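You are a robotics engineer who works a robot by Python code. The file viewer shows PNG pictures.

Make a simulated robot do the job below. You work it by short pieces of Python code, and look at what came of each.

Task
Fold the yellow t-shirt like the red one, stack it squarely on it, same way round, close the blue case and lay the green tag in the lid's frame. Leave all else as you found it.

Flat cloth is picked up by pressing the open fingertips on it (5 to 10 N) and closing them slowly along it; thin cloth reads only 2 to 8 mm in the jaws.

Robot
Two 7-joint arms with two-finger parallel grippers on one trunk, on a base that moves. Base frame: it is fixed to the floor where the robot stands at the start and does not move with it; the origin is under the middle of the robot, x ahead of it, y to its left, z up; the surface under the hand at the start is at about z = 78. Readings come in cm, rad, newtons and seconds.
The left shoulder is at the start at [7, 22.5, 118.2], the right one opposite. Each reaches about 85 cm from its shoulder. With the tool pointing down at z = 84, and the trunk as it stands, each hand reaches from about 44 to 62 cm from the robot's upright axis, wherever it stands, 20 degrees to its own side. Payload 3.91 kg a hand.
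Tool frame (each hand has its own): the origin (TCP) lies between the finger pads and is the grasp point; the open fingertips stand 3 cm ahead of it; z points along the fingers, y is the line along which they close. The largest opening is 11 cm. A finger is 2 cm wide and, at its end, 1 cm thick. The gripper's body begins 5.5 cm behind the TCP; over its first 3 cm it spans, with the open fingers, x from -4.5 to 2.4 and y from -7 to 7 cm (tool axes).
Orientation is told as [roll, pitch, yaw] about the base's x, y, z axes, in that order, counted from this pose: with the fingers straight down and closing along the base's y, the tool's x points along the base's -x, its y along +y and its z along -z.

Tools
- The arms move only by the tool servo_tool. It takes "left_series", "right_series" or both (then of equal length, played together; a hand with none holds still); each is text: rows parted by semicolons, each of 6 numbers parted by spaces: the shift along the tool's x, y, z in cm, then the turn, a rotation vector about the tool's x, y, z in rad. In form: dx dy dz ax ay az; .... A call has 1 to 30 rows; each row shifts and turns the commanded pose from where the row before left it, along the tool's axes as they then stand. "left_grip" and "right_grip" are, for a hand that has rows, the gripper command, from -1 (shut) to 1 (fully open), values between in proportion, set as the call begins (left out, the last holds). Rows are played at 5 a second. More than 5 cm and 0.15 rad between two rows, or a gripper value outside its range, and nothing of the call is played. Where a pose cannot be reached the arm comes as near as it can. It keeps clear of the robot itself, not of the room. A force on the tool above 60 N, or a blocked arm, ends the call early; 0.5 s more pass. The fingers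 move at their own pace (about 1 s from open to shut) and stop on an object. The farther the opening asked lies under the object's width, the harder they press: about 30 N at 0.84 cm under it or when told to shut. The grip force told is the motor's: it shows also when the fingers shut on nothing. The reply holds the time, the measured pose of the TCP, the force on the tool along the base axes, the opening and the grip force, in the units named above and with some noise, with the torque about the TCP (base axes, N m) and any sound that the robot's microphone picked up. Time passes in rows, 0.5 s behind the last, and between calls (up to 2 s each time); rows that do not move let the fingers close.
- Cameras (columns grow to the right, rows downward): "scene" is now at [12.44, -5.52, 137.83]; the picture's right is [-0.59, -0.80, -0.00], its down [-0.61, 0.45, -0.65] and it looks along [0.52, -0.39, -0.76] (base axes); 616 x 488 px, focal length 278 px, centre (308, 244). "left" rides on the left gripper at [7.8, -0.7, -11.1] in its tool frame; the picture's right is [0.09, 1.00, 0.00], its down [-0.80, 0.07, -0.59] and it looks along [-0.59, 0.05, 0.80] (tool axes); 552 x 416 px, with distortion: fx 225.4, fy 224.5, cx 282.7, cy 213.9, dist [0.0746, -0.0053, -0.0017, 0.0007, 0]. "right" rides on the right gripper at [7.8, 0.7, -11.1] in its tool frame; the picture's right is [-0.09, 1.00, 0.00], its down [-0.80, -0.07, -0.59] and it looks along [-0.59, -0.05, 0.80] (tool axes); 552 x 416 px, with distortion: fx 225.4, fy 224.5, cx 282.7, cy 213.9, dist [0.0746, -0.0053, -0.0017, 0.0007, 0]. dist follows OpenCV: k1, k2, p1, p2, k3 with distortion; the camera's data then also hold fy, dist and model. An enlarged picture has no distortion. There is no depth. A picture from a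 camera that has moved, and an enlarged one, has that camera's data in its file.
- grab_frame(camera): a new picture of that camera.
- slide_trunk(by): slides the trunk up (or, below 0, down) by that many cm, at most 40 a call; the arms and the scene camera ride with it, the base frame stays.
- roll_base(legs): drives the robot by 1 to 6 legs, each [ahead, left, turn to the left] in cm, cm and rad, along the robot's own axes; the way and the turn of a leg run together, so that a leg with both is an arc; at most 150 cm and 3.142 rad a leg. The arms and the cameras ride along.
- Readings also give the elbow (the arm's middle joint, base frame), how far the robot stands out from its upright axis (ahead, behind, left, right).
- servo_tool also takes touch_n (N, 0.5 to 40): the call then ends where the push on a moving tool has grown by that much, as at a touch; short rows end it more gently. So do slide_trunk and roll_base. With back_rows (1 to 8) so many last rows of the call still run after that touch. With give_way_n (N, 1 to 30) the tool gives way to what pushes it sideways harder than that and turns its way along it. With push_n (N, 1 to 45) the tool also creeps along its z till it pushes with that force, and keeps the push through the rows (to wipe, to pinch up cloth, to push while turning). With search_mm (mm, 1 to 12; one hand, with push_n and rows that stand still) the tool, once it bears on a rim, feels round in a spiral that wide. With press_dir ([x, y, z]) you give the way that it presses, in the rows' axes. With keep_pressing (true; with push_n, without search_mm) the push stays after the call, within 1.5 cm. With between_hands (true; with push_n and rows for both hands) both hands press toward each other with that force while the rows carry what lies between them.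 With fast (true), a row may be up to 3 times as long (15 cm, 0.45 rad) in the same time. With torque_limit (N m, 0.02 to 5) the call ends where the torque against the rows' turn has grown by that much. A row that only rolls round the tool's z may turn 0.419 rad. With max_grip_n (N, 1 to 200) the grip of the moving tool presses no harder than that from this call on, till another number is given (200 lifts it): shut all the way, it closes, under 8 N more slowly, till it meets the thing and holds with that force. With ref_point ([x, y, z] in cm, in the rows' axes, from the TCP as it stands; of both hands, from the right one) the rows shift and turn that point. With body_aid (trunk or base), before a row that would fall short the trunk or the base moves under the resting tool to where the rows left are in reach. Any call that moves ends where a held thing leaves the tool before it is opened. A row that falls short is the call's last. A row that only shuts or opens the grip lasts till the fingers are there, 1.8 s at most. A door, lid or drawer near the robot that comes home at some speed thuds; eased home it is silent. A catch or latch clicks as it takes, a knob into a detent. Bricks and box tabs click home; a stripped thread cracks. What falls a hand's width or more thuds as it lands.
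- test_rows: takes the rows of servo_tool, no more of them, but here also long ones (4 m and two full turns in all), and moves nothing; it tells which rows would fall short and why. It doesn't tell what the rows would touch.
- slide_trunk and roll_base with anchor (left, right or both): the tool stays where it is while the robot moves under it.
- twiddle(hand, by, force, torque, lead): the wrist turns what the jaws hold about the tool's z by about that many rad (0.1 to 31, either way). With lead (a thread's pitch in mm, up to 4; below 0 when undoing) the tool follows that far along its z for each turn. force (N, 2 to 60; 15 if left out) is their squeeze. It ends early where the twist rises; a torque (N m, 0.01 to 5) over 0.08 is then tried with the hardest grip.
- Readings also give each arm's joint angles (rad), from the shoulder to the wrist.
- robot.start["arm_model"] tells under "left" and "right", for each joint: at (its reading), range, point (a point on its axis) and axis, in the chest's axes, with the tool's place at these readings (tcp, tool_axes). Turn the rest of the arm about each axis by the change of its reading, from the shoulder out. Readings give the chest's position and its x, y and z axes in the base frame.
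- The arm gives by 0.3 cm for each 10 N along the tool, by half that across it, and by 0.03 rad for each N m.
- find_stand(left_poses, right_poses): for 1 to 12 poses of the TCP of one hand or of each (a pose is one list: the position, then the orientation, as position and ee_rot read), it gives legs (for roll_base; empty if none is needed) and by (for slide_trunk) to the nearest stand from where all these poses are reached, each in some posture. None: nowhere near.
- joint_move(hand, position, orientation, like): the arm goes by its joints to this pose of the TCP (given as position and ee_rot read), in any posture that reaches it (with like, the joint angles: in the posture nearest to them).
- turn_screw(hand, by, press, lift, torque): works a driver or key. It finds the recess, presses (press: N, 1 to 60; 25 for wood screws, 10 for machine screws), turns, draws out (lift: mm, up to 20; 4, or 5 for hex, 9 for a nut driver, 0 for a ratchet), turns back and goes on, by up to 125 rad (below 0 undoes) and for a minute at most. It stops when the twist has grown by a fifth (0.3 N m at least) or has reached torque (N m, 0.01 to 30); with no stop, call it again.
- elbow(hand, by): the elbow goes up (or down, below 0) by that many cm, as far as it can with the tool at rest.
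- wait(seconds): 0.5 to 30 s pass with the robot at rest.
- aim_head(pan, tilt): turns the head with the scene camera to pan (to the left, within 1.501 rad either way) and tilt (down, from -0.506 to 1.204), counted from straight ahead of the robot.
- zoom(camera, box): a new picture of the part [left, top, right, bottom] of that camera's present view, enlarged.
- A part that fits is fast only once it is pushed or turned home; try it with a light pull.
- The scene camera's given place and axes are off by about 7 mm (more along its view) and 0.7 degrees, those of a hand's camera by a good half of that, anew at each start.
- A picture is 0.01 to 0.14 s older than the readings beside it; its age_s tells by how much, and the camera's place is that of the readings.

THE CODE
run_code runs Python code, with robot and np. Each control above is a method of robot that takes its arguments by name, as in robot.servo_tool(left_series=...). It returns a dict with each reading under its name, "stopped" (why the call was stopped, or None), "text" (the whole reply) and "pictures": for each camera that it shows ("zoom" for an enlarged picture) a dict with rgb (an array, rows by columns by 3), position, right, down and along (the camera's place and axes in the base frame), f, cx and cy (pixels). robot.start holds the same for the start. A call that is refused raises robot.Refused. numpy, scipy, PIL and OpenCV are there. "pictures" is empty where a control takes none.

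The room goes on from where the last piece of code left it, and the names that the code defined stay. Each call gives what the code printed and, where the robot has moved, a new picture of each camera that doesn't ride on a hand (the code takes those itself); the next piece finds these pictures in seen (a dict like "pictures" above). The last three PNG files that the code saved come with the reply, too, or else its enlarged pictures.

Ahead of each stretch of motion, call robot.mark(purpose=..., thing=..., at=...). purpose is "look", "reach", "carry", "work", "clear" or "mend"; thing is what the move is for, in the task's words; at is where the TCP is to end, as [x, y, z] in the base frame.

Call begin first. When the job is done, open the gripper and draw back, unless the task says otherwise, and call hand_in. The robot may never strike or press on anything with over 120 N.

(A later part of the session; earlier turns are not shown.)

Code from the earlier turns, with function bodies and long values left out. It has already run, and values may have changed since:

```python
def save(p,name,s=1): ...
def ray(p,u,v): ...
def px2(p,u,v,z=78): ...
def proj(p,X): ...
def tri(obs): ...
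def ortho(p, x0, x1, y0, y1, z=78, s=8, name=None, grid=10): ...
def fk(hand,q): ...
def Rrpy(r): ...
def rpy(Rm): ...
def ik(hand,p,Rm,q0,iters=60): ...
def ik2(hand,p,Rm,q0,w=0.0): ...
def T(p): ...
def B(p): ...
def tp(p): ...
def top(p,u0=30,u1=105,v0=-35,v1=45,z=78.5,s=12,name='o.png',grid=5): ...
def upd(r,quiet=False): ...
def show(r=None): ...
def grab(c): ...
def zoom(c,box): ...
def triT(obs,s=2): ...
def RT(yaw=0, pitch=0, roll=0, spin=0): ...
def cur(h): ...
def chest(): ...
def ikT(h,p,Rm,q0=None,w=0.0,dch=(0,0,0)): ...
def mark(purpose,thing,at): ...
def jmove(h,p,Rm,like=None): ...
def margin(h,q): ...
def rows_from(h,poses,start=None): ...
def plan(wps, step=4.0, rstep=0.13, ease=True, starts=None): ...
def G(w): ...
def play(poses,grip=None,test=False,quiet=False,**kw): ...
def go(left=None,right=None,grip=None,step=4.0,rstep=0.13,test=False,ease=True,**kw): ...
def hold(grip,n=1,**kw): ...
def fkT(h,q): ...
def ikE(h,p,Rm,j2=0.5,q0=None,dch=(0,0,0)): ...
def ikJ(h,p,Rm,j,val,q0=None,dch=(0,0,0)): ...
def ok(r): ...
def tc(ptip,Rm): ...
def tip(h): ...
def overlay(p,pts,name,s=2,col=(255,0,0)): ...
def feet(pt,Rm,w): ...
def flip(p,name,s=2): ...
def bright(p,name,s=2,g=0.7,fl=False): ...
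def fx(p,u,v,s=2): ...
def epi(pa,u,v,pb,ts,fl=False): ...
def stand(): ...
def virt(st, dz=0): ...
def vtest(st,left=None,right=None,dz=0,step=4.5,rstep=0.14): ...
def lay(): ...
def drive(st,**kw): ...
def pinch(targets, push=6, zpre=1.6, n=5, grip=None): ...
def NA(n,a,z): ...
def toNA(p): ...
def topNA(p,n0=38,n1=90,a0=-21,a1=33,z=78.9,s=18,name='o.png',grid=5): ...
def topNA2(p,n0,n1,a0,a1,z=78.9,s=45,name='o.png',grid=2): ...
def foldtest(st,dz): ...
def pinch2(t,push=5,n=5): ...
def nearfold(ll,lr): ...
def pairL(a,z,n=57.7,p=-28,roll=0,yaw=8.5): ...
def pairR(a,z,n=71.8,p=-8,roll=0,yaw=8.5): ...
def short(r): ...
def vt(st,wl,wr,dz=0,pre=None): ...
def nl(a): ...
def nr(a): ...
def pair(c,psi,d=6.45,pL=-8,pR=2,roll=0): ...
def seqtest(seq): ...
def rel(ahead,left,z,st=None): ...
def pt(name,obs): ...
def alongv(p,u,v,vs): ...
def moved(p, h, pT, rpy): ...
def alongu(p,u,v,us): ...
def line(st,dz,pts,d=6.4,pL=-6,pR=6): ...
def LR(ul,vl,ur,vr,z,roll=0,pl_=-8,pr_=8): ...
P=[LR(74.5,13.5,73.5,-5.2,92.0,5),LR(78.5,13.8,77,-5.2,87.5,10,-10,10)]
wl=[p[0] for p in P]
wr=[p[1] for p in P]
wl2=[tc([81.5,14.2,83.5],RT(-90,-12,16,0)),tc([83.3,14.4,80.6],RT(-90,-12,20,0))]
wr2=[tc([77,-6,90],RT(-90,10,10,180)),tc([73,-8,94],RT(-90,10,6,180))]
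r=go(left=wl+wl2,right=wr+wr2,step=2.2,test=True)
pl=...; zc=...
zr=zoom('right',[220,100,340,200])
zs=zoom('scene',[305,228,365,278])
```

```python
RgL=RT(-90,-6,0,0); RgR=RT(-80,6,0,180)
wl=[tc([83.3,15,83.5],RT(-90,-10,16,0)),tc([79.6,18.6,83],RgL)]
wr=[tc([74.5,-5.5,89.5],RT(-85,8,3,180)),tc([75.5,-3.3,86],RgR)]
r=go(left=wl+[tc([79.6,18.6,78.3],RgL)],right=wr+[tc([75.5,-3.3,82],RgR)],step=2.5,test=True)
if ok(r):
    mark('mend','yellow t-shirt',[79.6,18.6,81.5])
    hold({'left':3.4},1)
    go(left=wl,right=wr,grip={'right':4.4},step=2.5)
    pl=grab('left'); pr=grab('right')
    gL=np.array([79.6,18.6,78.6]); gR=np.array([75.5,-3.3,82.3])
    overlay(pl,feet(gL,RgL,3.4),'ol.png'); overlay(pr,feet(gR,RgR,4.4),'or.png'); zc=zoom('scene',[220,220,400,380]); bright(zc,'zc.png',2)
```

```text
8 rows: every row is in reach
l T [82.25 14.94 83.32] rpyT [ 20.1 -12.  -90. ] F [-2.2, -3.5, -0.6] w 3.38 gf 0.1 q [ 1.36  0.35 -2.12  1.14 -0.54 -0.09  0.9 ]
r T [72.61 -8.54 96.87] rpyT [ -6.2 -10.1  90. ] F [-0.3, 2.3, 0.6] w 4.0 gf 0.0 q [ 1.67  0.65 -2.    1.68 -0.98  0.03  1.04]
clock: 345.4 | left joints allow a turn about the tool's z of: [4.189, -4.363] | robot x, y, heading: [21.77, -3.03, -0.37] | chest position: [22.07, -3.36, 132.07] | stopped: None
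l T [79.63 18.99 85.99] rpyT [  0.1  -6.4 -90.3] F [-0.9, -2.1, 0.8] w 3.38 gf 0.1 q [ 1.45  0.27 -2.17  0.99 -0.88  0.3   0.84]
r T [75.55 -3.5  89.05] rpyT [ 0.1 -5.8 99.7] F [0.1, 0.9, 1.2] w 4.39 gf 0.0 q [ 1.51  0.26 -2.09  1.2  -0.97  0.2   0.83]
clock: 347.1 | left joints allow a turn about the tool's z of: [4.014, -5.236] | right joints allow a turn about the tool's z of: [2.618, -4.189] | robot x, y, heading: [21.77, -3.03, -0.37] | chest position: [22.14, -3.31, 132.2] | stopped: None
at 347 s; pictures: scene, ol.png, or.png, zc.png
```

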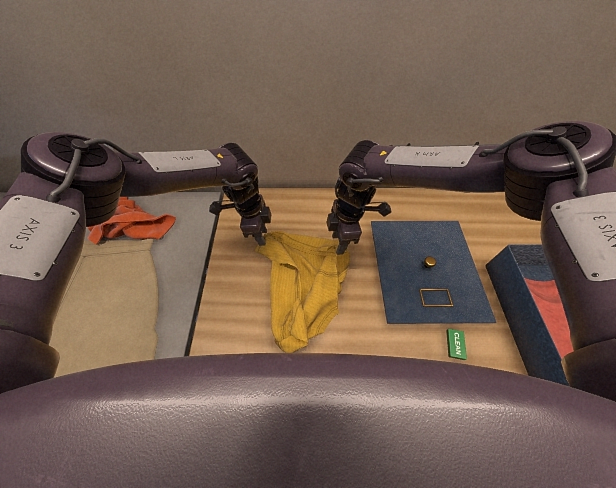

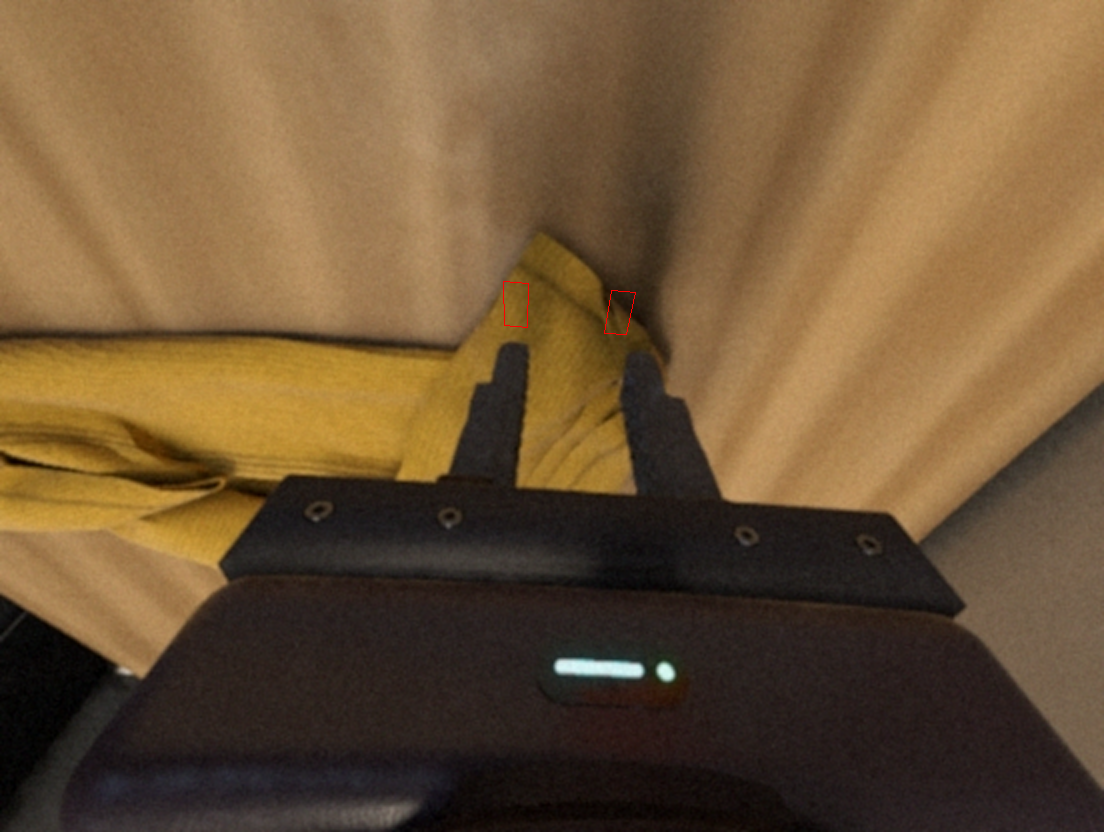

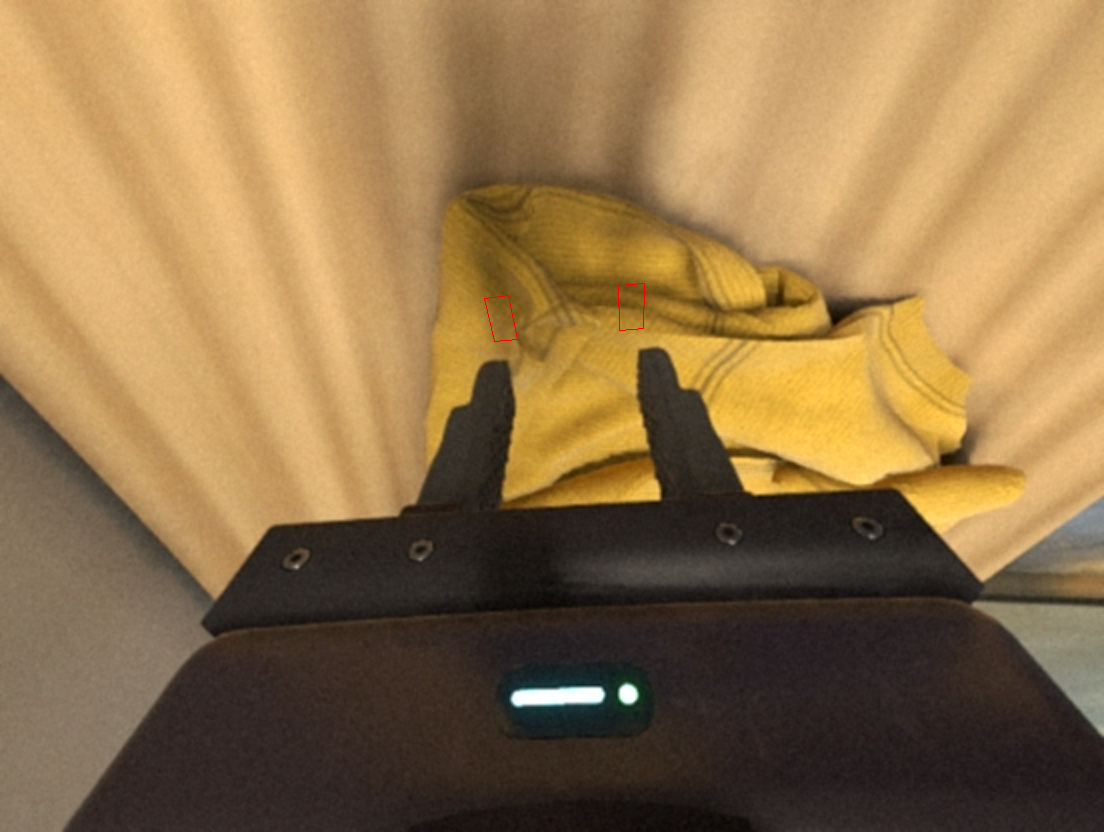

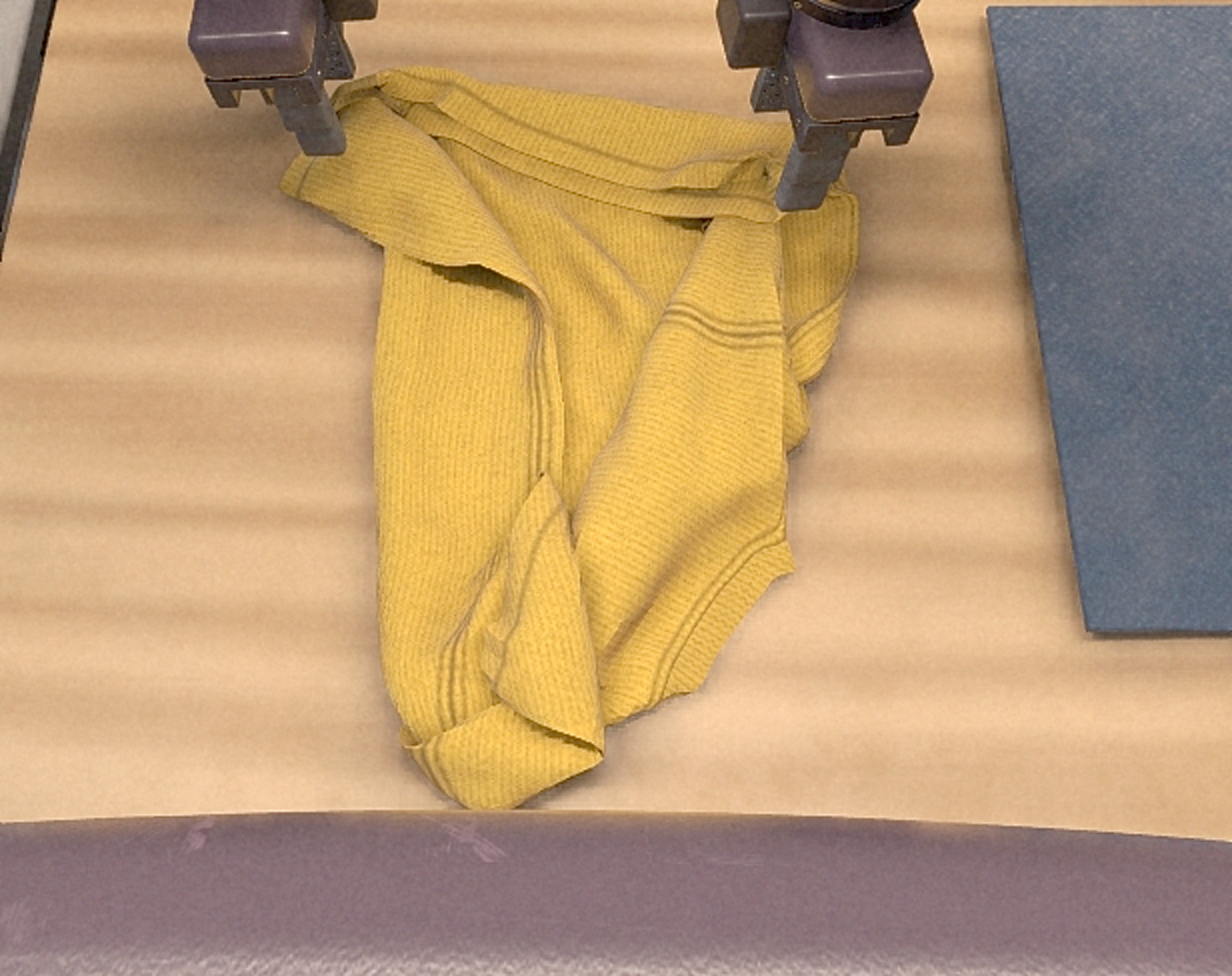

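```python
gL=np.array([79.55,18.5,78.4]); gR=np.array([75.6,-3.1,82.0])
go(left=[tc(gL+[0,0,0.45],RgL)],right=[tc(gR,RgR)],step=1.3,quiet=True)
upd(robot.servo_tool(left_series='0 0 0 0 0 0; 0 0 0 0 0 0',push_n=5),True)
hold({'left':0},5,push_n=5,max_grip_n=30)
hold({'right':0},1,max_grip_n=30)
print(tip('left'),tip('right'))
pl=grab('left'); pr=grab('right')
bright(pl,'l.png',g=0.8); bright(pr,'r.png',g=0.8); zs=zoom('scene',[305,228,365,278]); bright(zs,'zs.png',2)
```

```text
l T [79.7  18.72 81.44] rpyT [ -0.2  -6.1 -89.8] F [0.6, -2.6, 5.7] w 0.57 gf 4.0 q [ 1.33  0.18 -2.19  0.79 -0.83  0.33  0.81]
r T [75.71 -3.49 84.98] rpyT [  0.   -6.3 100.2] F [-0.9, 1.3, 1.0] w 4.39 gf 0.0 q [ 1.42  0.22 -2.11  1.08 -0.91  0.2   0.78]
clock: 356.5 | left joints allow a turn about the tool's z of: [4.014, -4.887] | robot x, y, heading: [21.77, -3.03, -0.37] | chest position: [22.07, -3.33, 132.2] | stopped: None
l T [79.69 18.72 81.43] rpyT [ -0.2  -6.1 -89.8] F [0.5, -2.6, 5.7] w 0.57 gf 4.5 q [ 1.33  0.18 -2.19  0.79 -0.83  0.33  0.81]
r T [75.66 -3.44 84.99] rpyT [ -0.4  -6.2 100.2] F [0.0, 1.5, 0.8] w 0.0 gf 21.1 q [ 1.42  0.22 -2.11  1.09 -0.91  0.19  0.78]
clock: 357.7 | right joints allow a turn about the tool's z of: [4.189, -4.014] | robot x, y, heading: [21.77, -3.03, -0.37] | chest position: [22.07, -3.33, 132.2] | stopped: None
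[79.68 18.41 78.45] [75.63 -3.12 82.01]
at 358 s; pictures: scene, l.png, r.png, zs.png
```

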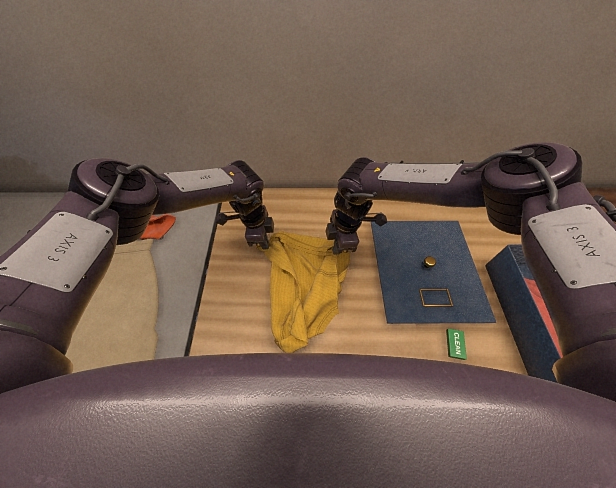

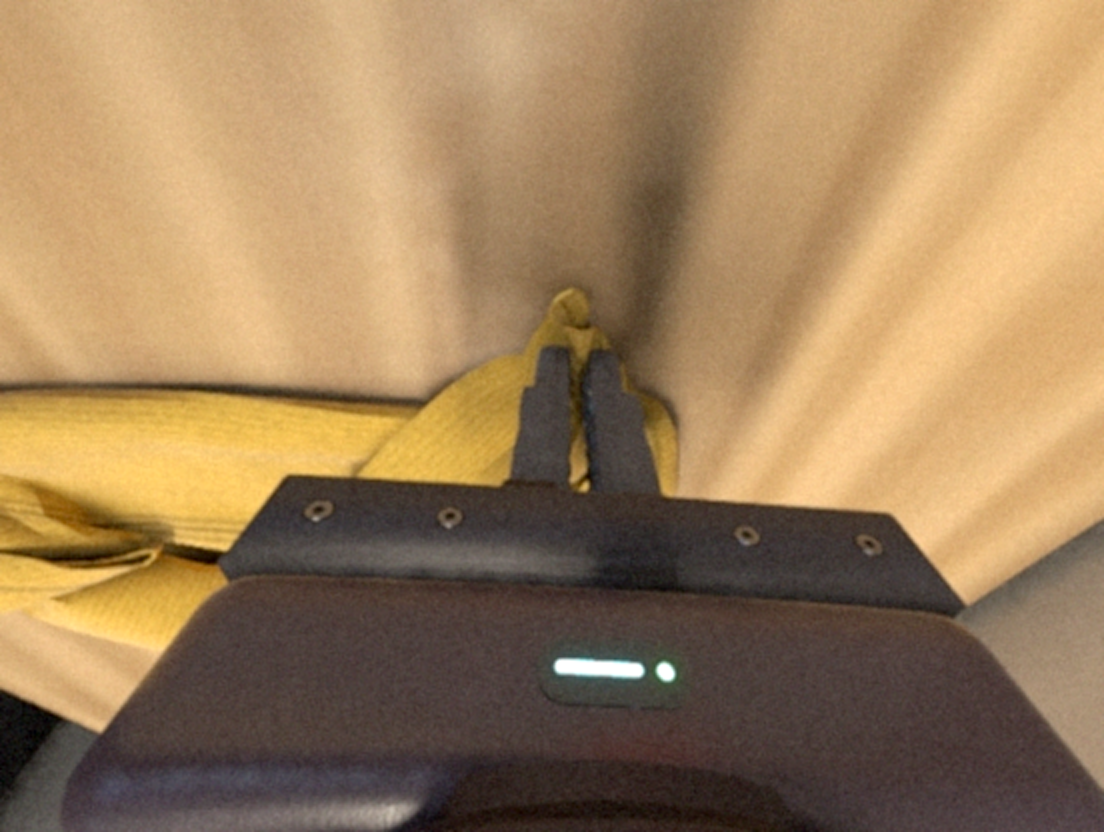

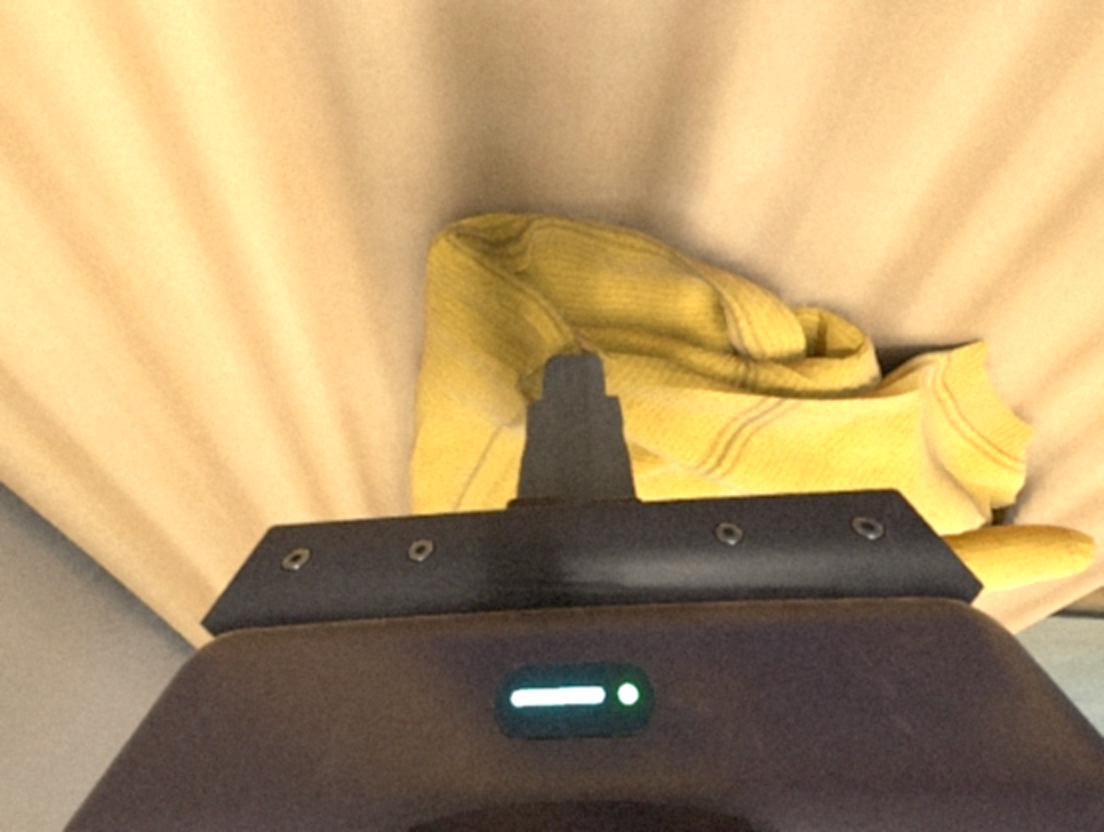

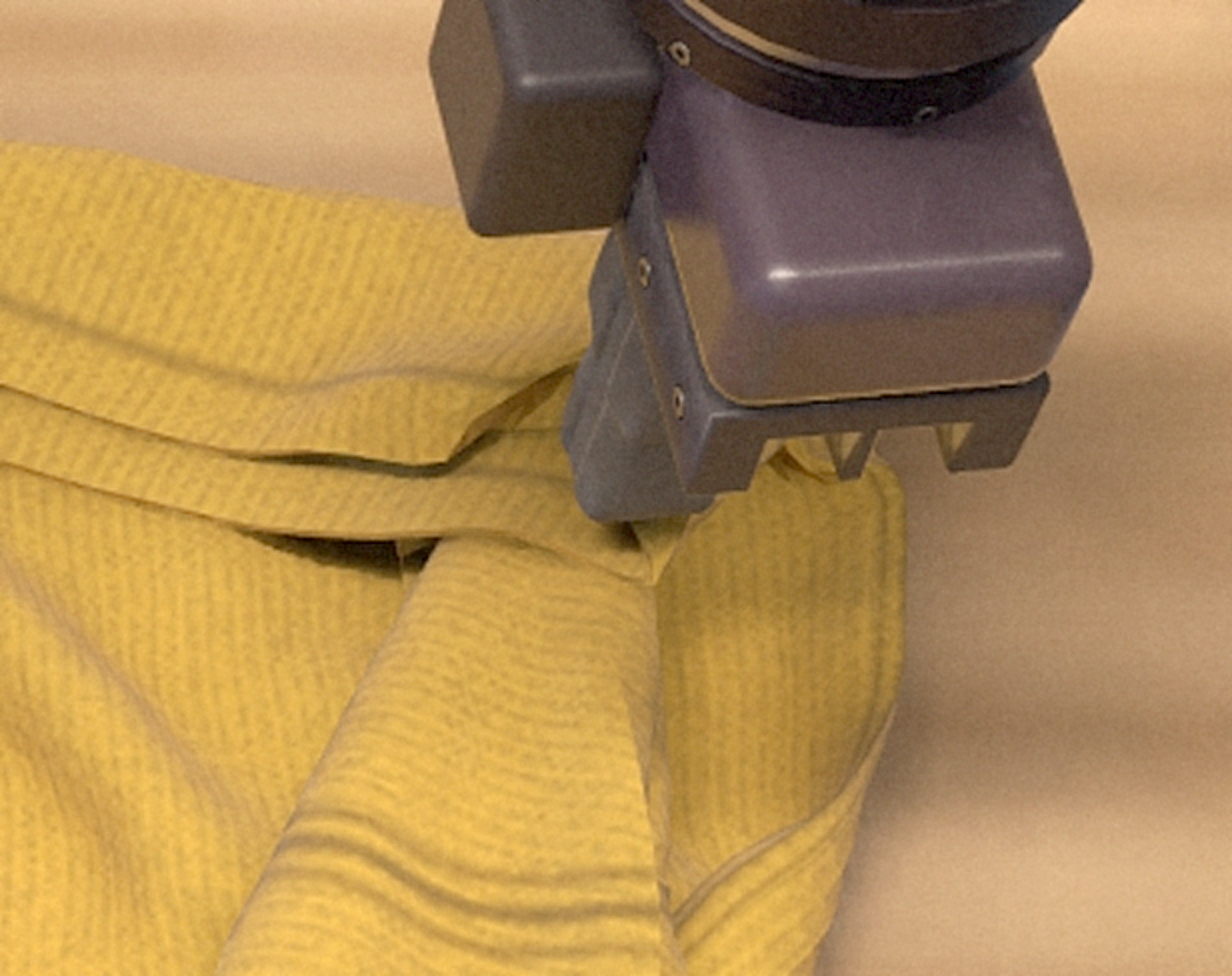

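```python
Rr=RT(-85,8,0,180)
wr=[tc([75.5,-3.2,80.3],RgR),tc([77.5,-5.6,79.9],Rr),tc([79.6,-8.2,79.15],Rr),tc([81.0,-10.0,78.75],Rr),tc([81.0,-10.0,80.5],Rr),tc([80.6,-9.6,84],Rr)]
r=go(right=wr,step=1.2,test=True)
if ok(r):
    go(right=wr,step=1.2)
    pr=grab('right'); bright(pr,'r.png',g=0.9); zs=zoom('scene',[300,220,380,285]); bright(zs,'zs.png',2)
```

```text
15 rows: every row is in reach
l T [79.69 18.71 81.44] rpyT [ -0.2  -6.1 -89.7] F [0.7, -2.5, 5.7] w 0.57 gf 3.7 q [ 1.34  0.18 -2.19  0.8  -0.84  0.33  0.81]
r T [ 80.67 -10.08  86.93] rpyT [ 0.3 -7.6 95. ] F [0.1, 0.6, 0.8] w 0.0 gf 20.8 q [ 1.46  0.26 -2.16  0.92 -0.91  0.37  0.7 ]
clock: 361.1 | right joints allow a turn about the tool's z of: [2.793, -4.014] | robot x, y, heading: [21.77, -3.03, -0.37] | chest position: [22.07, -3.36, 132.11] | stopped: None
at 361 s; pictures: scene, r.png, zs.png
```

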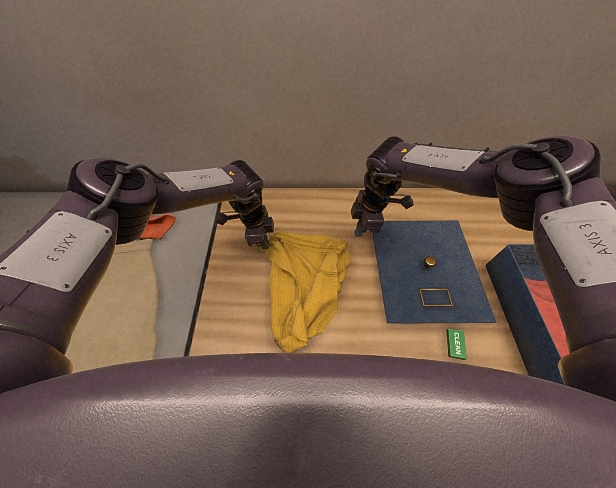

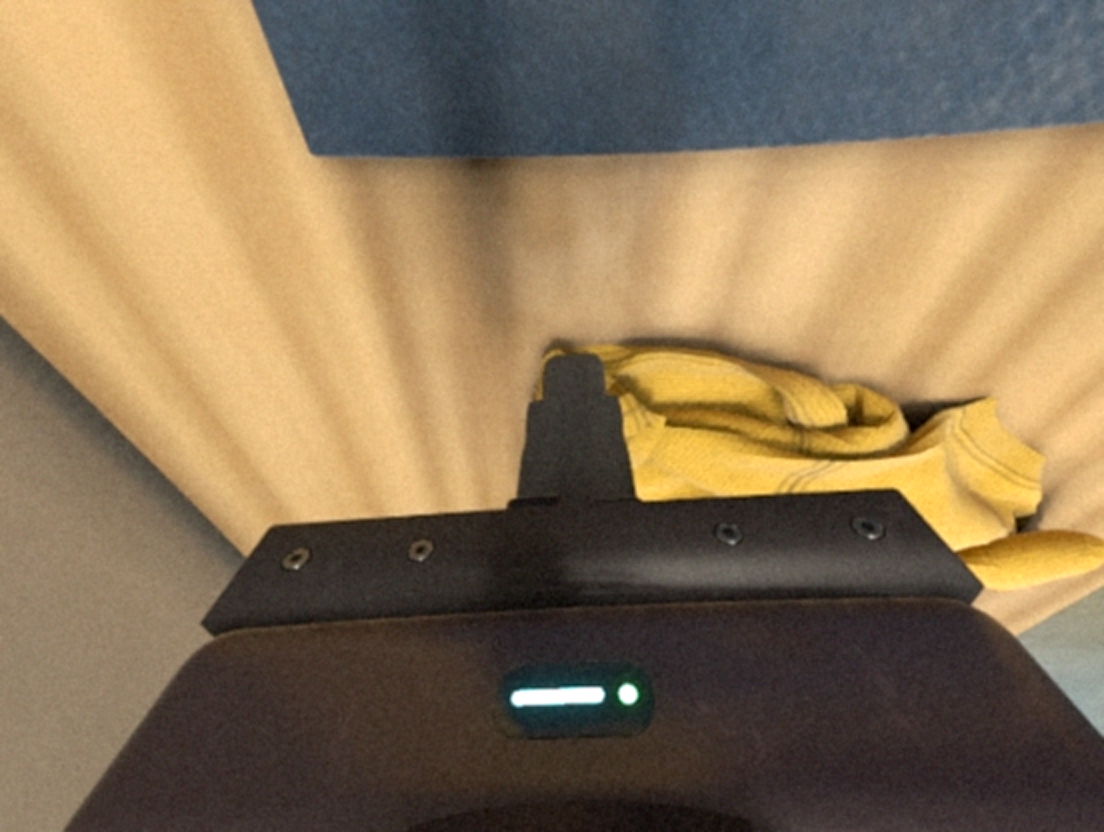

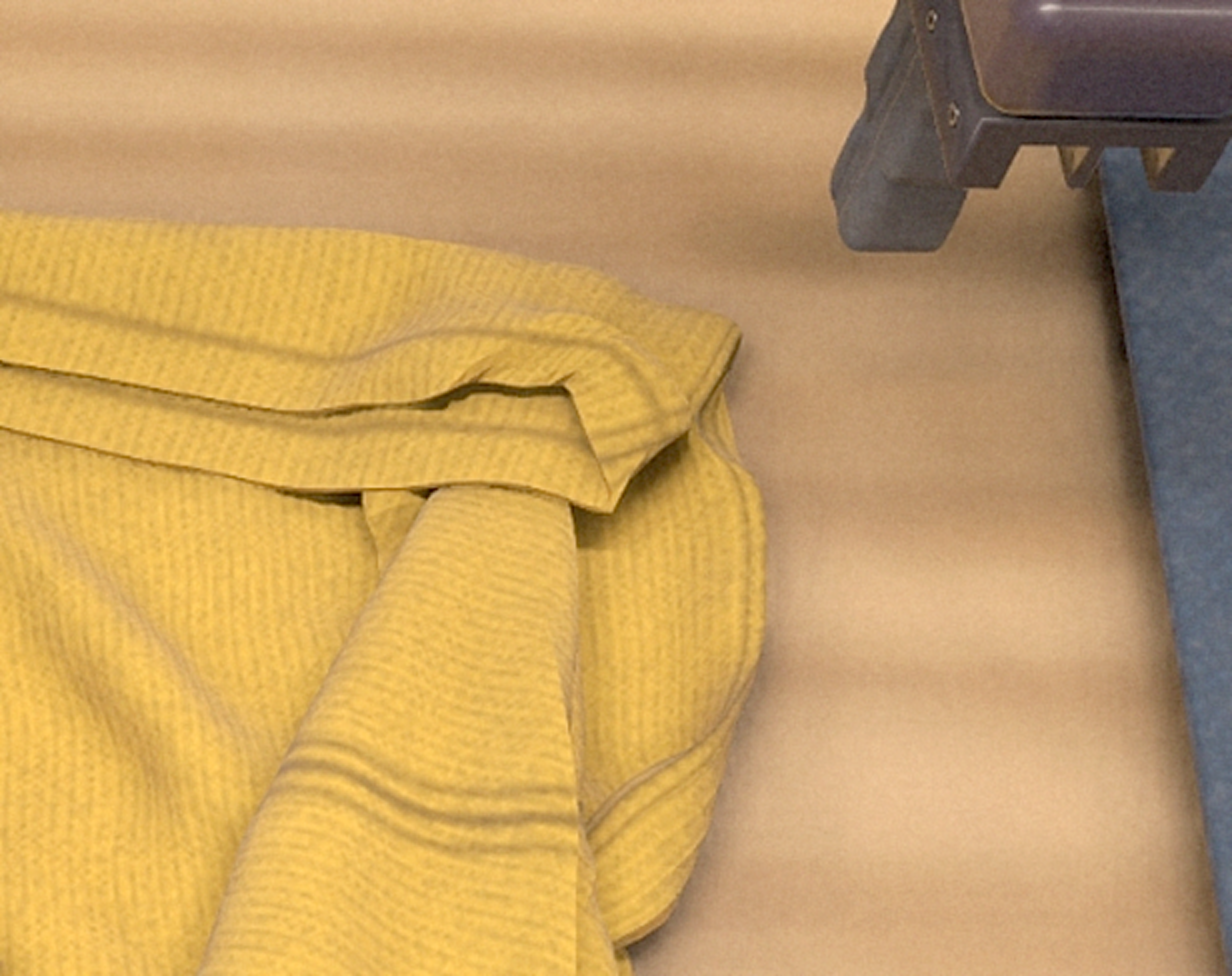

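```python
pt('corner tip',[(zs,612,512),(pr,666,417)])
RgR=RT(-90,6,0,180)
go(right=[tc([76.0,-5.3,85],RgR)],grip={'right':4.0},step=2.5)
pr=grab('right'); gR=np.array([76.0,-5.3,81]); overlay(pr,feet(gR,RgR,4.0),'or.png'); zr=zoom('right',[220,100,340,200]); bright(zr,'zr.png',2,g=1.1)
```

```text
corner tip [75.68 -4.48 80.85] [0.1, 0.1]
l T [79.68 18.71 81.43] rpyT [ -0.2  -6.1 -89.7] F [0.7, -2.4, 5.8] w 0.57 gf 3.9 q [ 1.34  0.18 -2.19  0.8  -0.84  0.33  0.81]
r T [76.07 -5.61 88.07] rpyT [-0.1 -6.4 89.5] F [-0.4, 0.1, 1.5] w 4.0 gf 0.0 q [ 1.48  0.32 -2.06  1.2  -0.96  0.15  0.94]
clock: 362.4 | right joints allow a turn about the tool's z of: [2.443, -4.189] | robot x, y, heading: [21.77, -3.03, -0.37] | chest position: [22.06, -3.35, 132.11] | stopped: None
at 362 s; pictures: scene, or.png, zr.png
```

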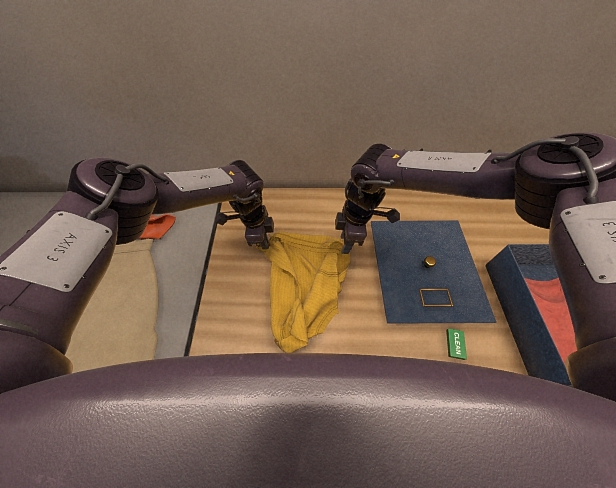

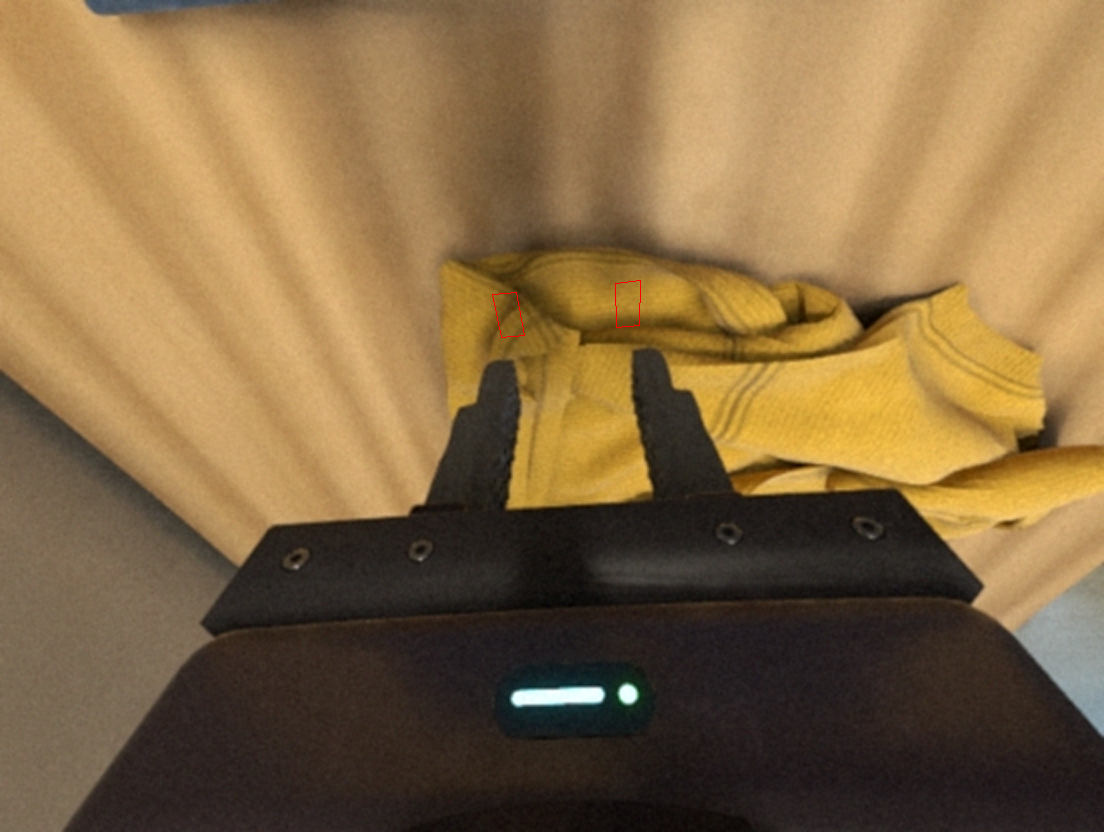

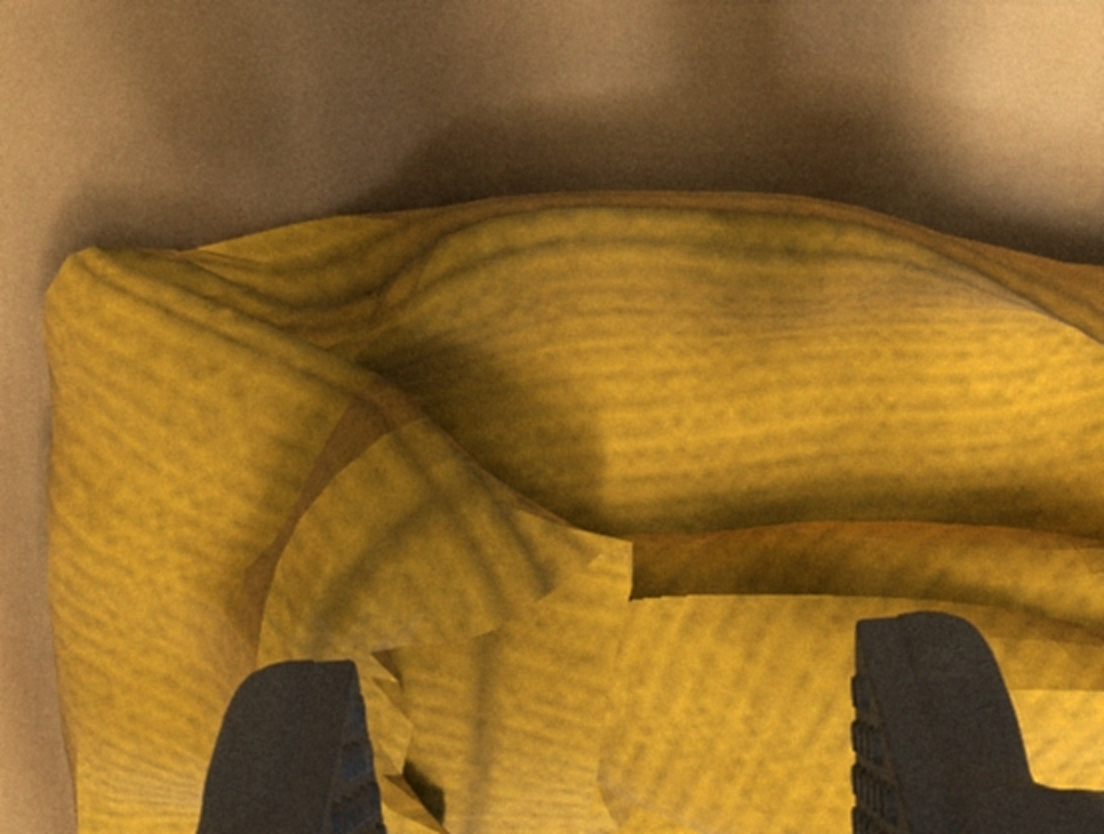

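```python
gR=np.array([77.2,-5.35,79.0])
go(right=[tc(gR+[0,0,3.5],RgR),tc(gR+[0,0,0.3],RgR)],grip={'right':4.3},step=1.3,quiet=True)
upd(robot.servo_tool(right_series='0 0 0 0 0 0; 0 0 0 0 0 0',push_n=4),True)
hold({'right':0},5,push_n=4,max_grip_n=30)
print(tip('right'))
pr=grab('right'); bright(pr,'r.png',g=0.9); zs=zoom('scene',[300,220,380,285]); bright(zs,'zs.png',2)
```

```text
l T [79.66 18.71 81.45] rpyT [ -0.2  -6.  -89.7] F [0.9, -2.4, 4.9] w 0.57 gf 3.5 q [ 1.34  0.18 -2.19  0.8  -0.84  0.33  0.81]
r T [77.17 -5.55 81.42] rpyT [ 0.3 -6.  90. ] F [0.3, 2.0, 5.4] w 0.31 gf 2.8 q [ 1.32  0.19 -2.1   0.91 -0.88  0.21  0.84]
clock: 370.9 | right joints allow a turn about the tool's z of: [4.538, -4.189] | robot x, y, heading: [21.77, -3.03, -0.37] | chest position: [22.03, -3.29, 132.12] | stopped: None
[77.16 -5.24 78.44]
at 371 s; pictures: scene, r.png, zs.png
```

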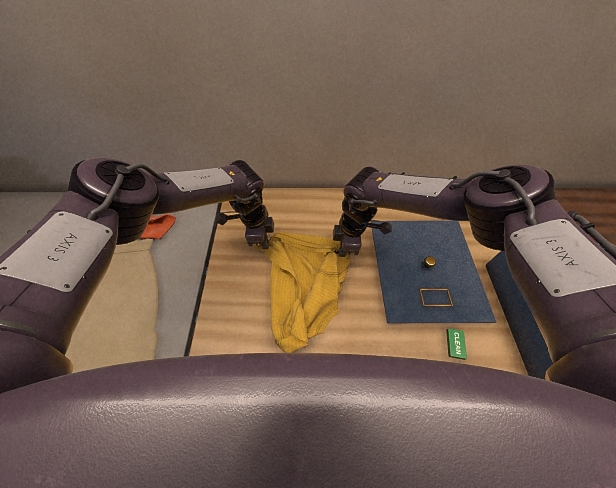

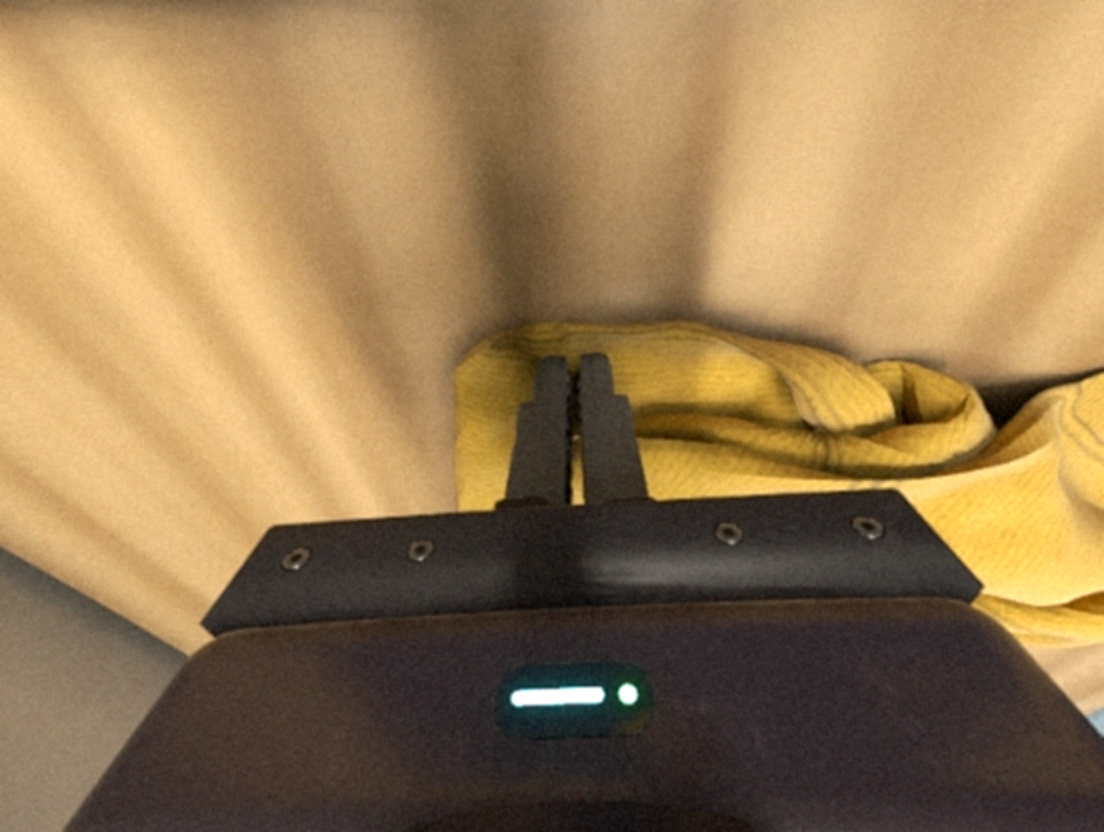

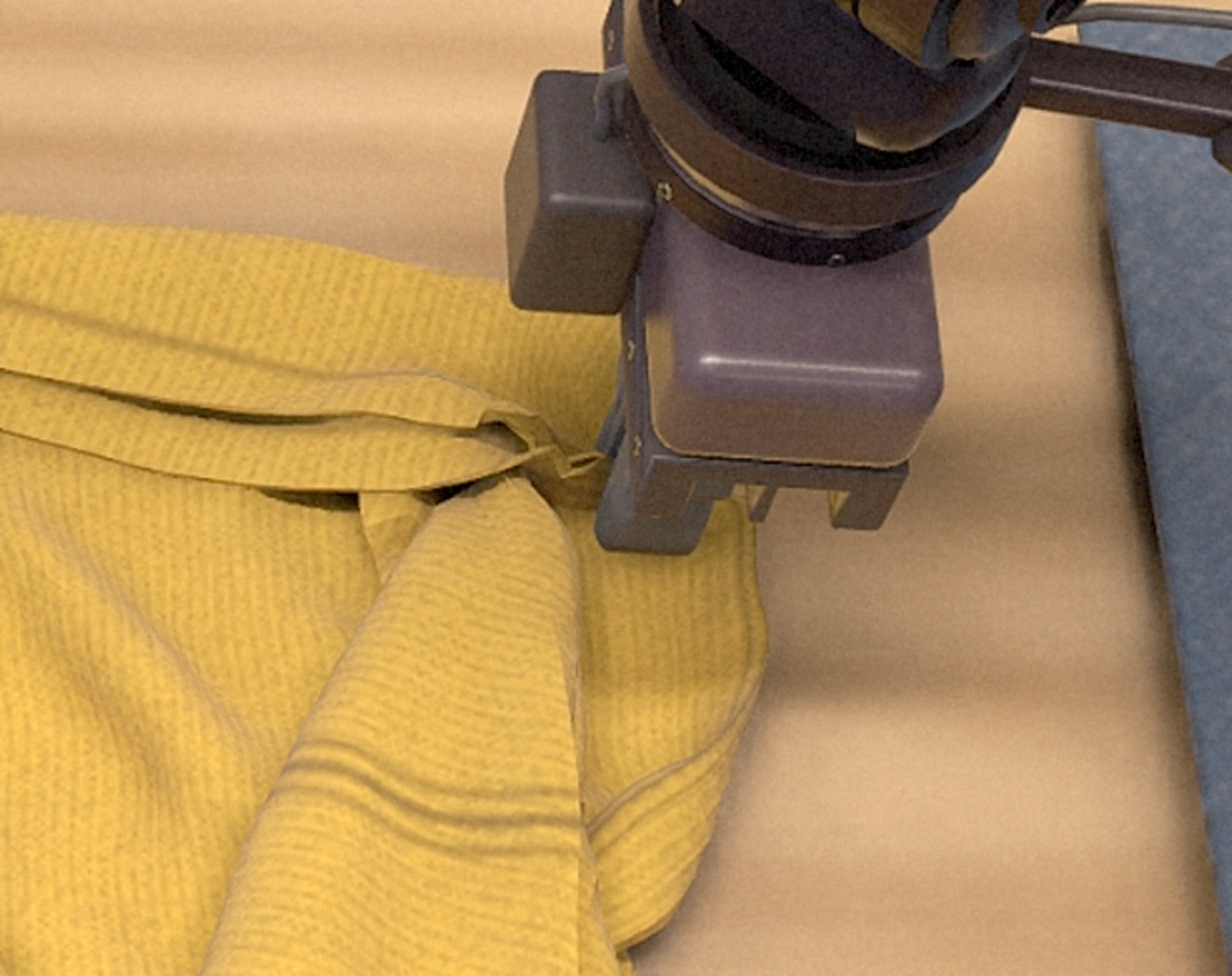

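```python
Vc=5.5
def HH(u,z,d=14,roll=0,p=6,v=None): return pair([u,Vc if v is None else v,z],-90,d,-p,p,roll)
s0=stand()
for su,dz in ((13,12),(10,12),(13,6)):
    st=[su,s0[1],0]
    seq=[(s0,0,LR(79.5,18.8,78,-7,84)),(s0,0,HH(74,97)),(s0,0,HH(66,108)),(s0,0,HH(60,116)),(st,dz,HH(52,128)),(st,dz,HH(43,127)),(st,dz,HH(44,122)),(st,dz,HH(58,108))]
    print(su,dz,short(seqtest(seq)))
```

```text
13 12 every row is in reach
10 12 every row is in reach
13 6 every row is in reach
at 371 s; pictures: scene
```

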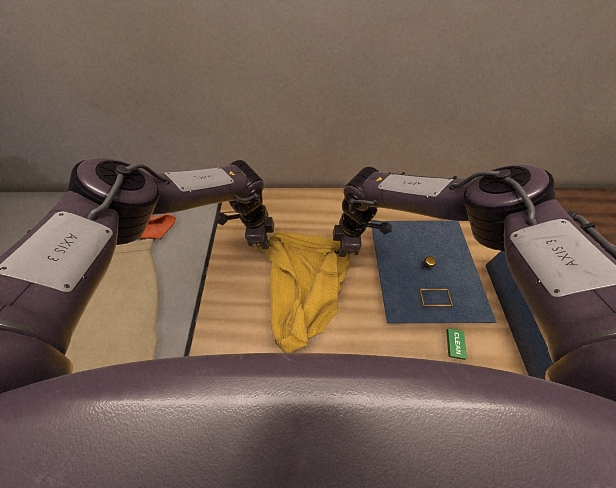

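```python
P=[LR(79.3,18.8,78,-6.8,84,0,-6,6),HH(75,96,13.6),HH(68,110),HH(62,121),HH(59,128)]
wl=[p[0] for p in P]; wr=[p[1] for p in P]
r=go(left=wl,right=wr,step=3,test=True)
if ok(r):
    mark('mend','yellow t-shirt',wl[-1][0])
    go(left=wl,right=wr,step=3)
    pl=grab('left'); pr=grab('right')
    bright(pl,'l.png',g=0.8); bright(pr,'r.png',g=0.8); zc=zoom('scene',[150,90,470,370]); bright(zc,'zc.png',2)
```

```text
20 rows: every row is in reach
l T [ 58.95  19.78 130.91] rpyT [  0.   -6.1 -90.3] F [-0.5, -2.3, 0.1] w 0.36 gf 29.4 q [ 2.73  0.7  -2.07  2.04 -1.37  0.92  1.25]
r T [ 58.9   -8.67 130.8 ] rpyT [ 0.  -6.  90.1] F [-0.7, 1.3, 0.7] w 0.23 gf 30.2 q [ 2.71  0.67 -2.04  2.04 -1.34  0.92  1.31]
clock: 375.3 | left joints allow a turn about the tool's z of: [4.363, -1.745] | right joints allow a turn about the tool's z of: [1.745, -4.363] | robot x, y, heading: [21.77, -3.03, -0.37] | chest position: [21.87, -3.23, 132.11] | stopped: None
at 379 s; pictures: scene, l.png, r.png, zc.png
```

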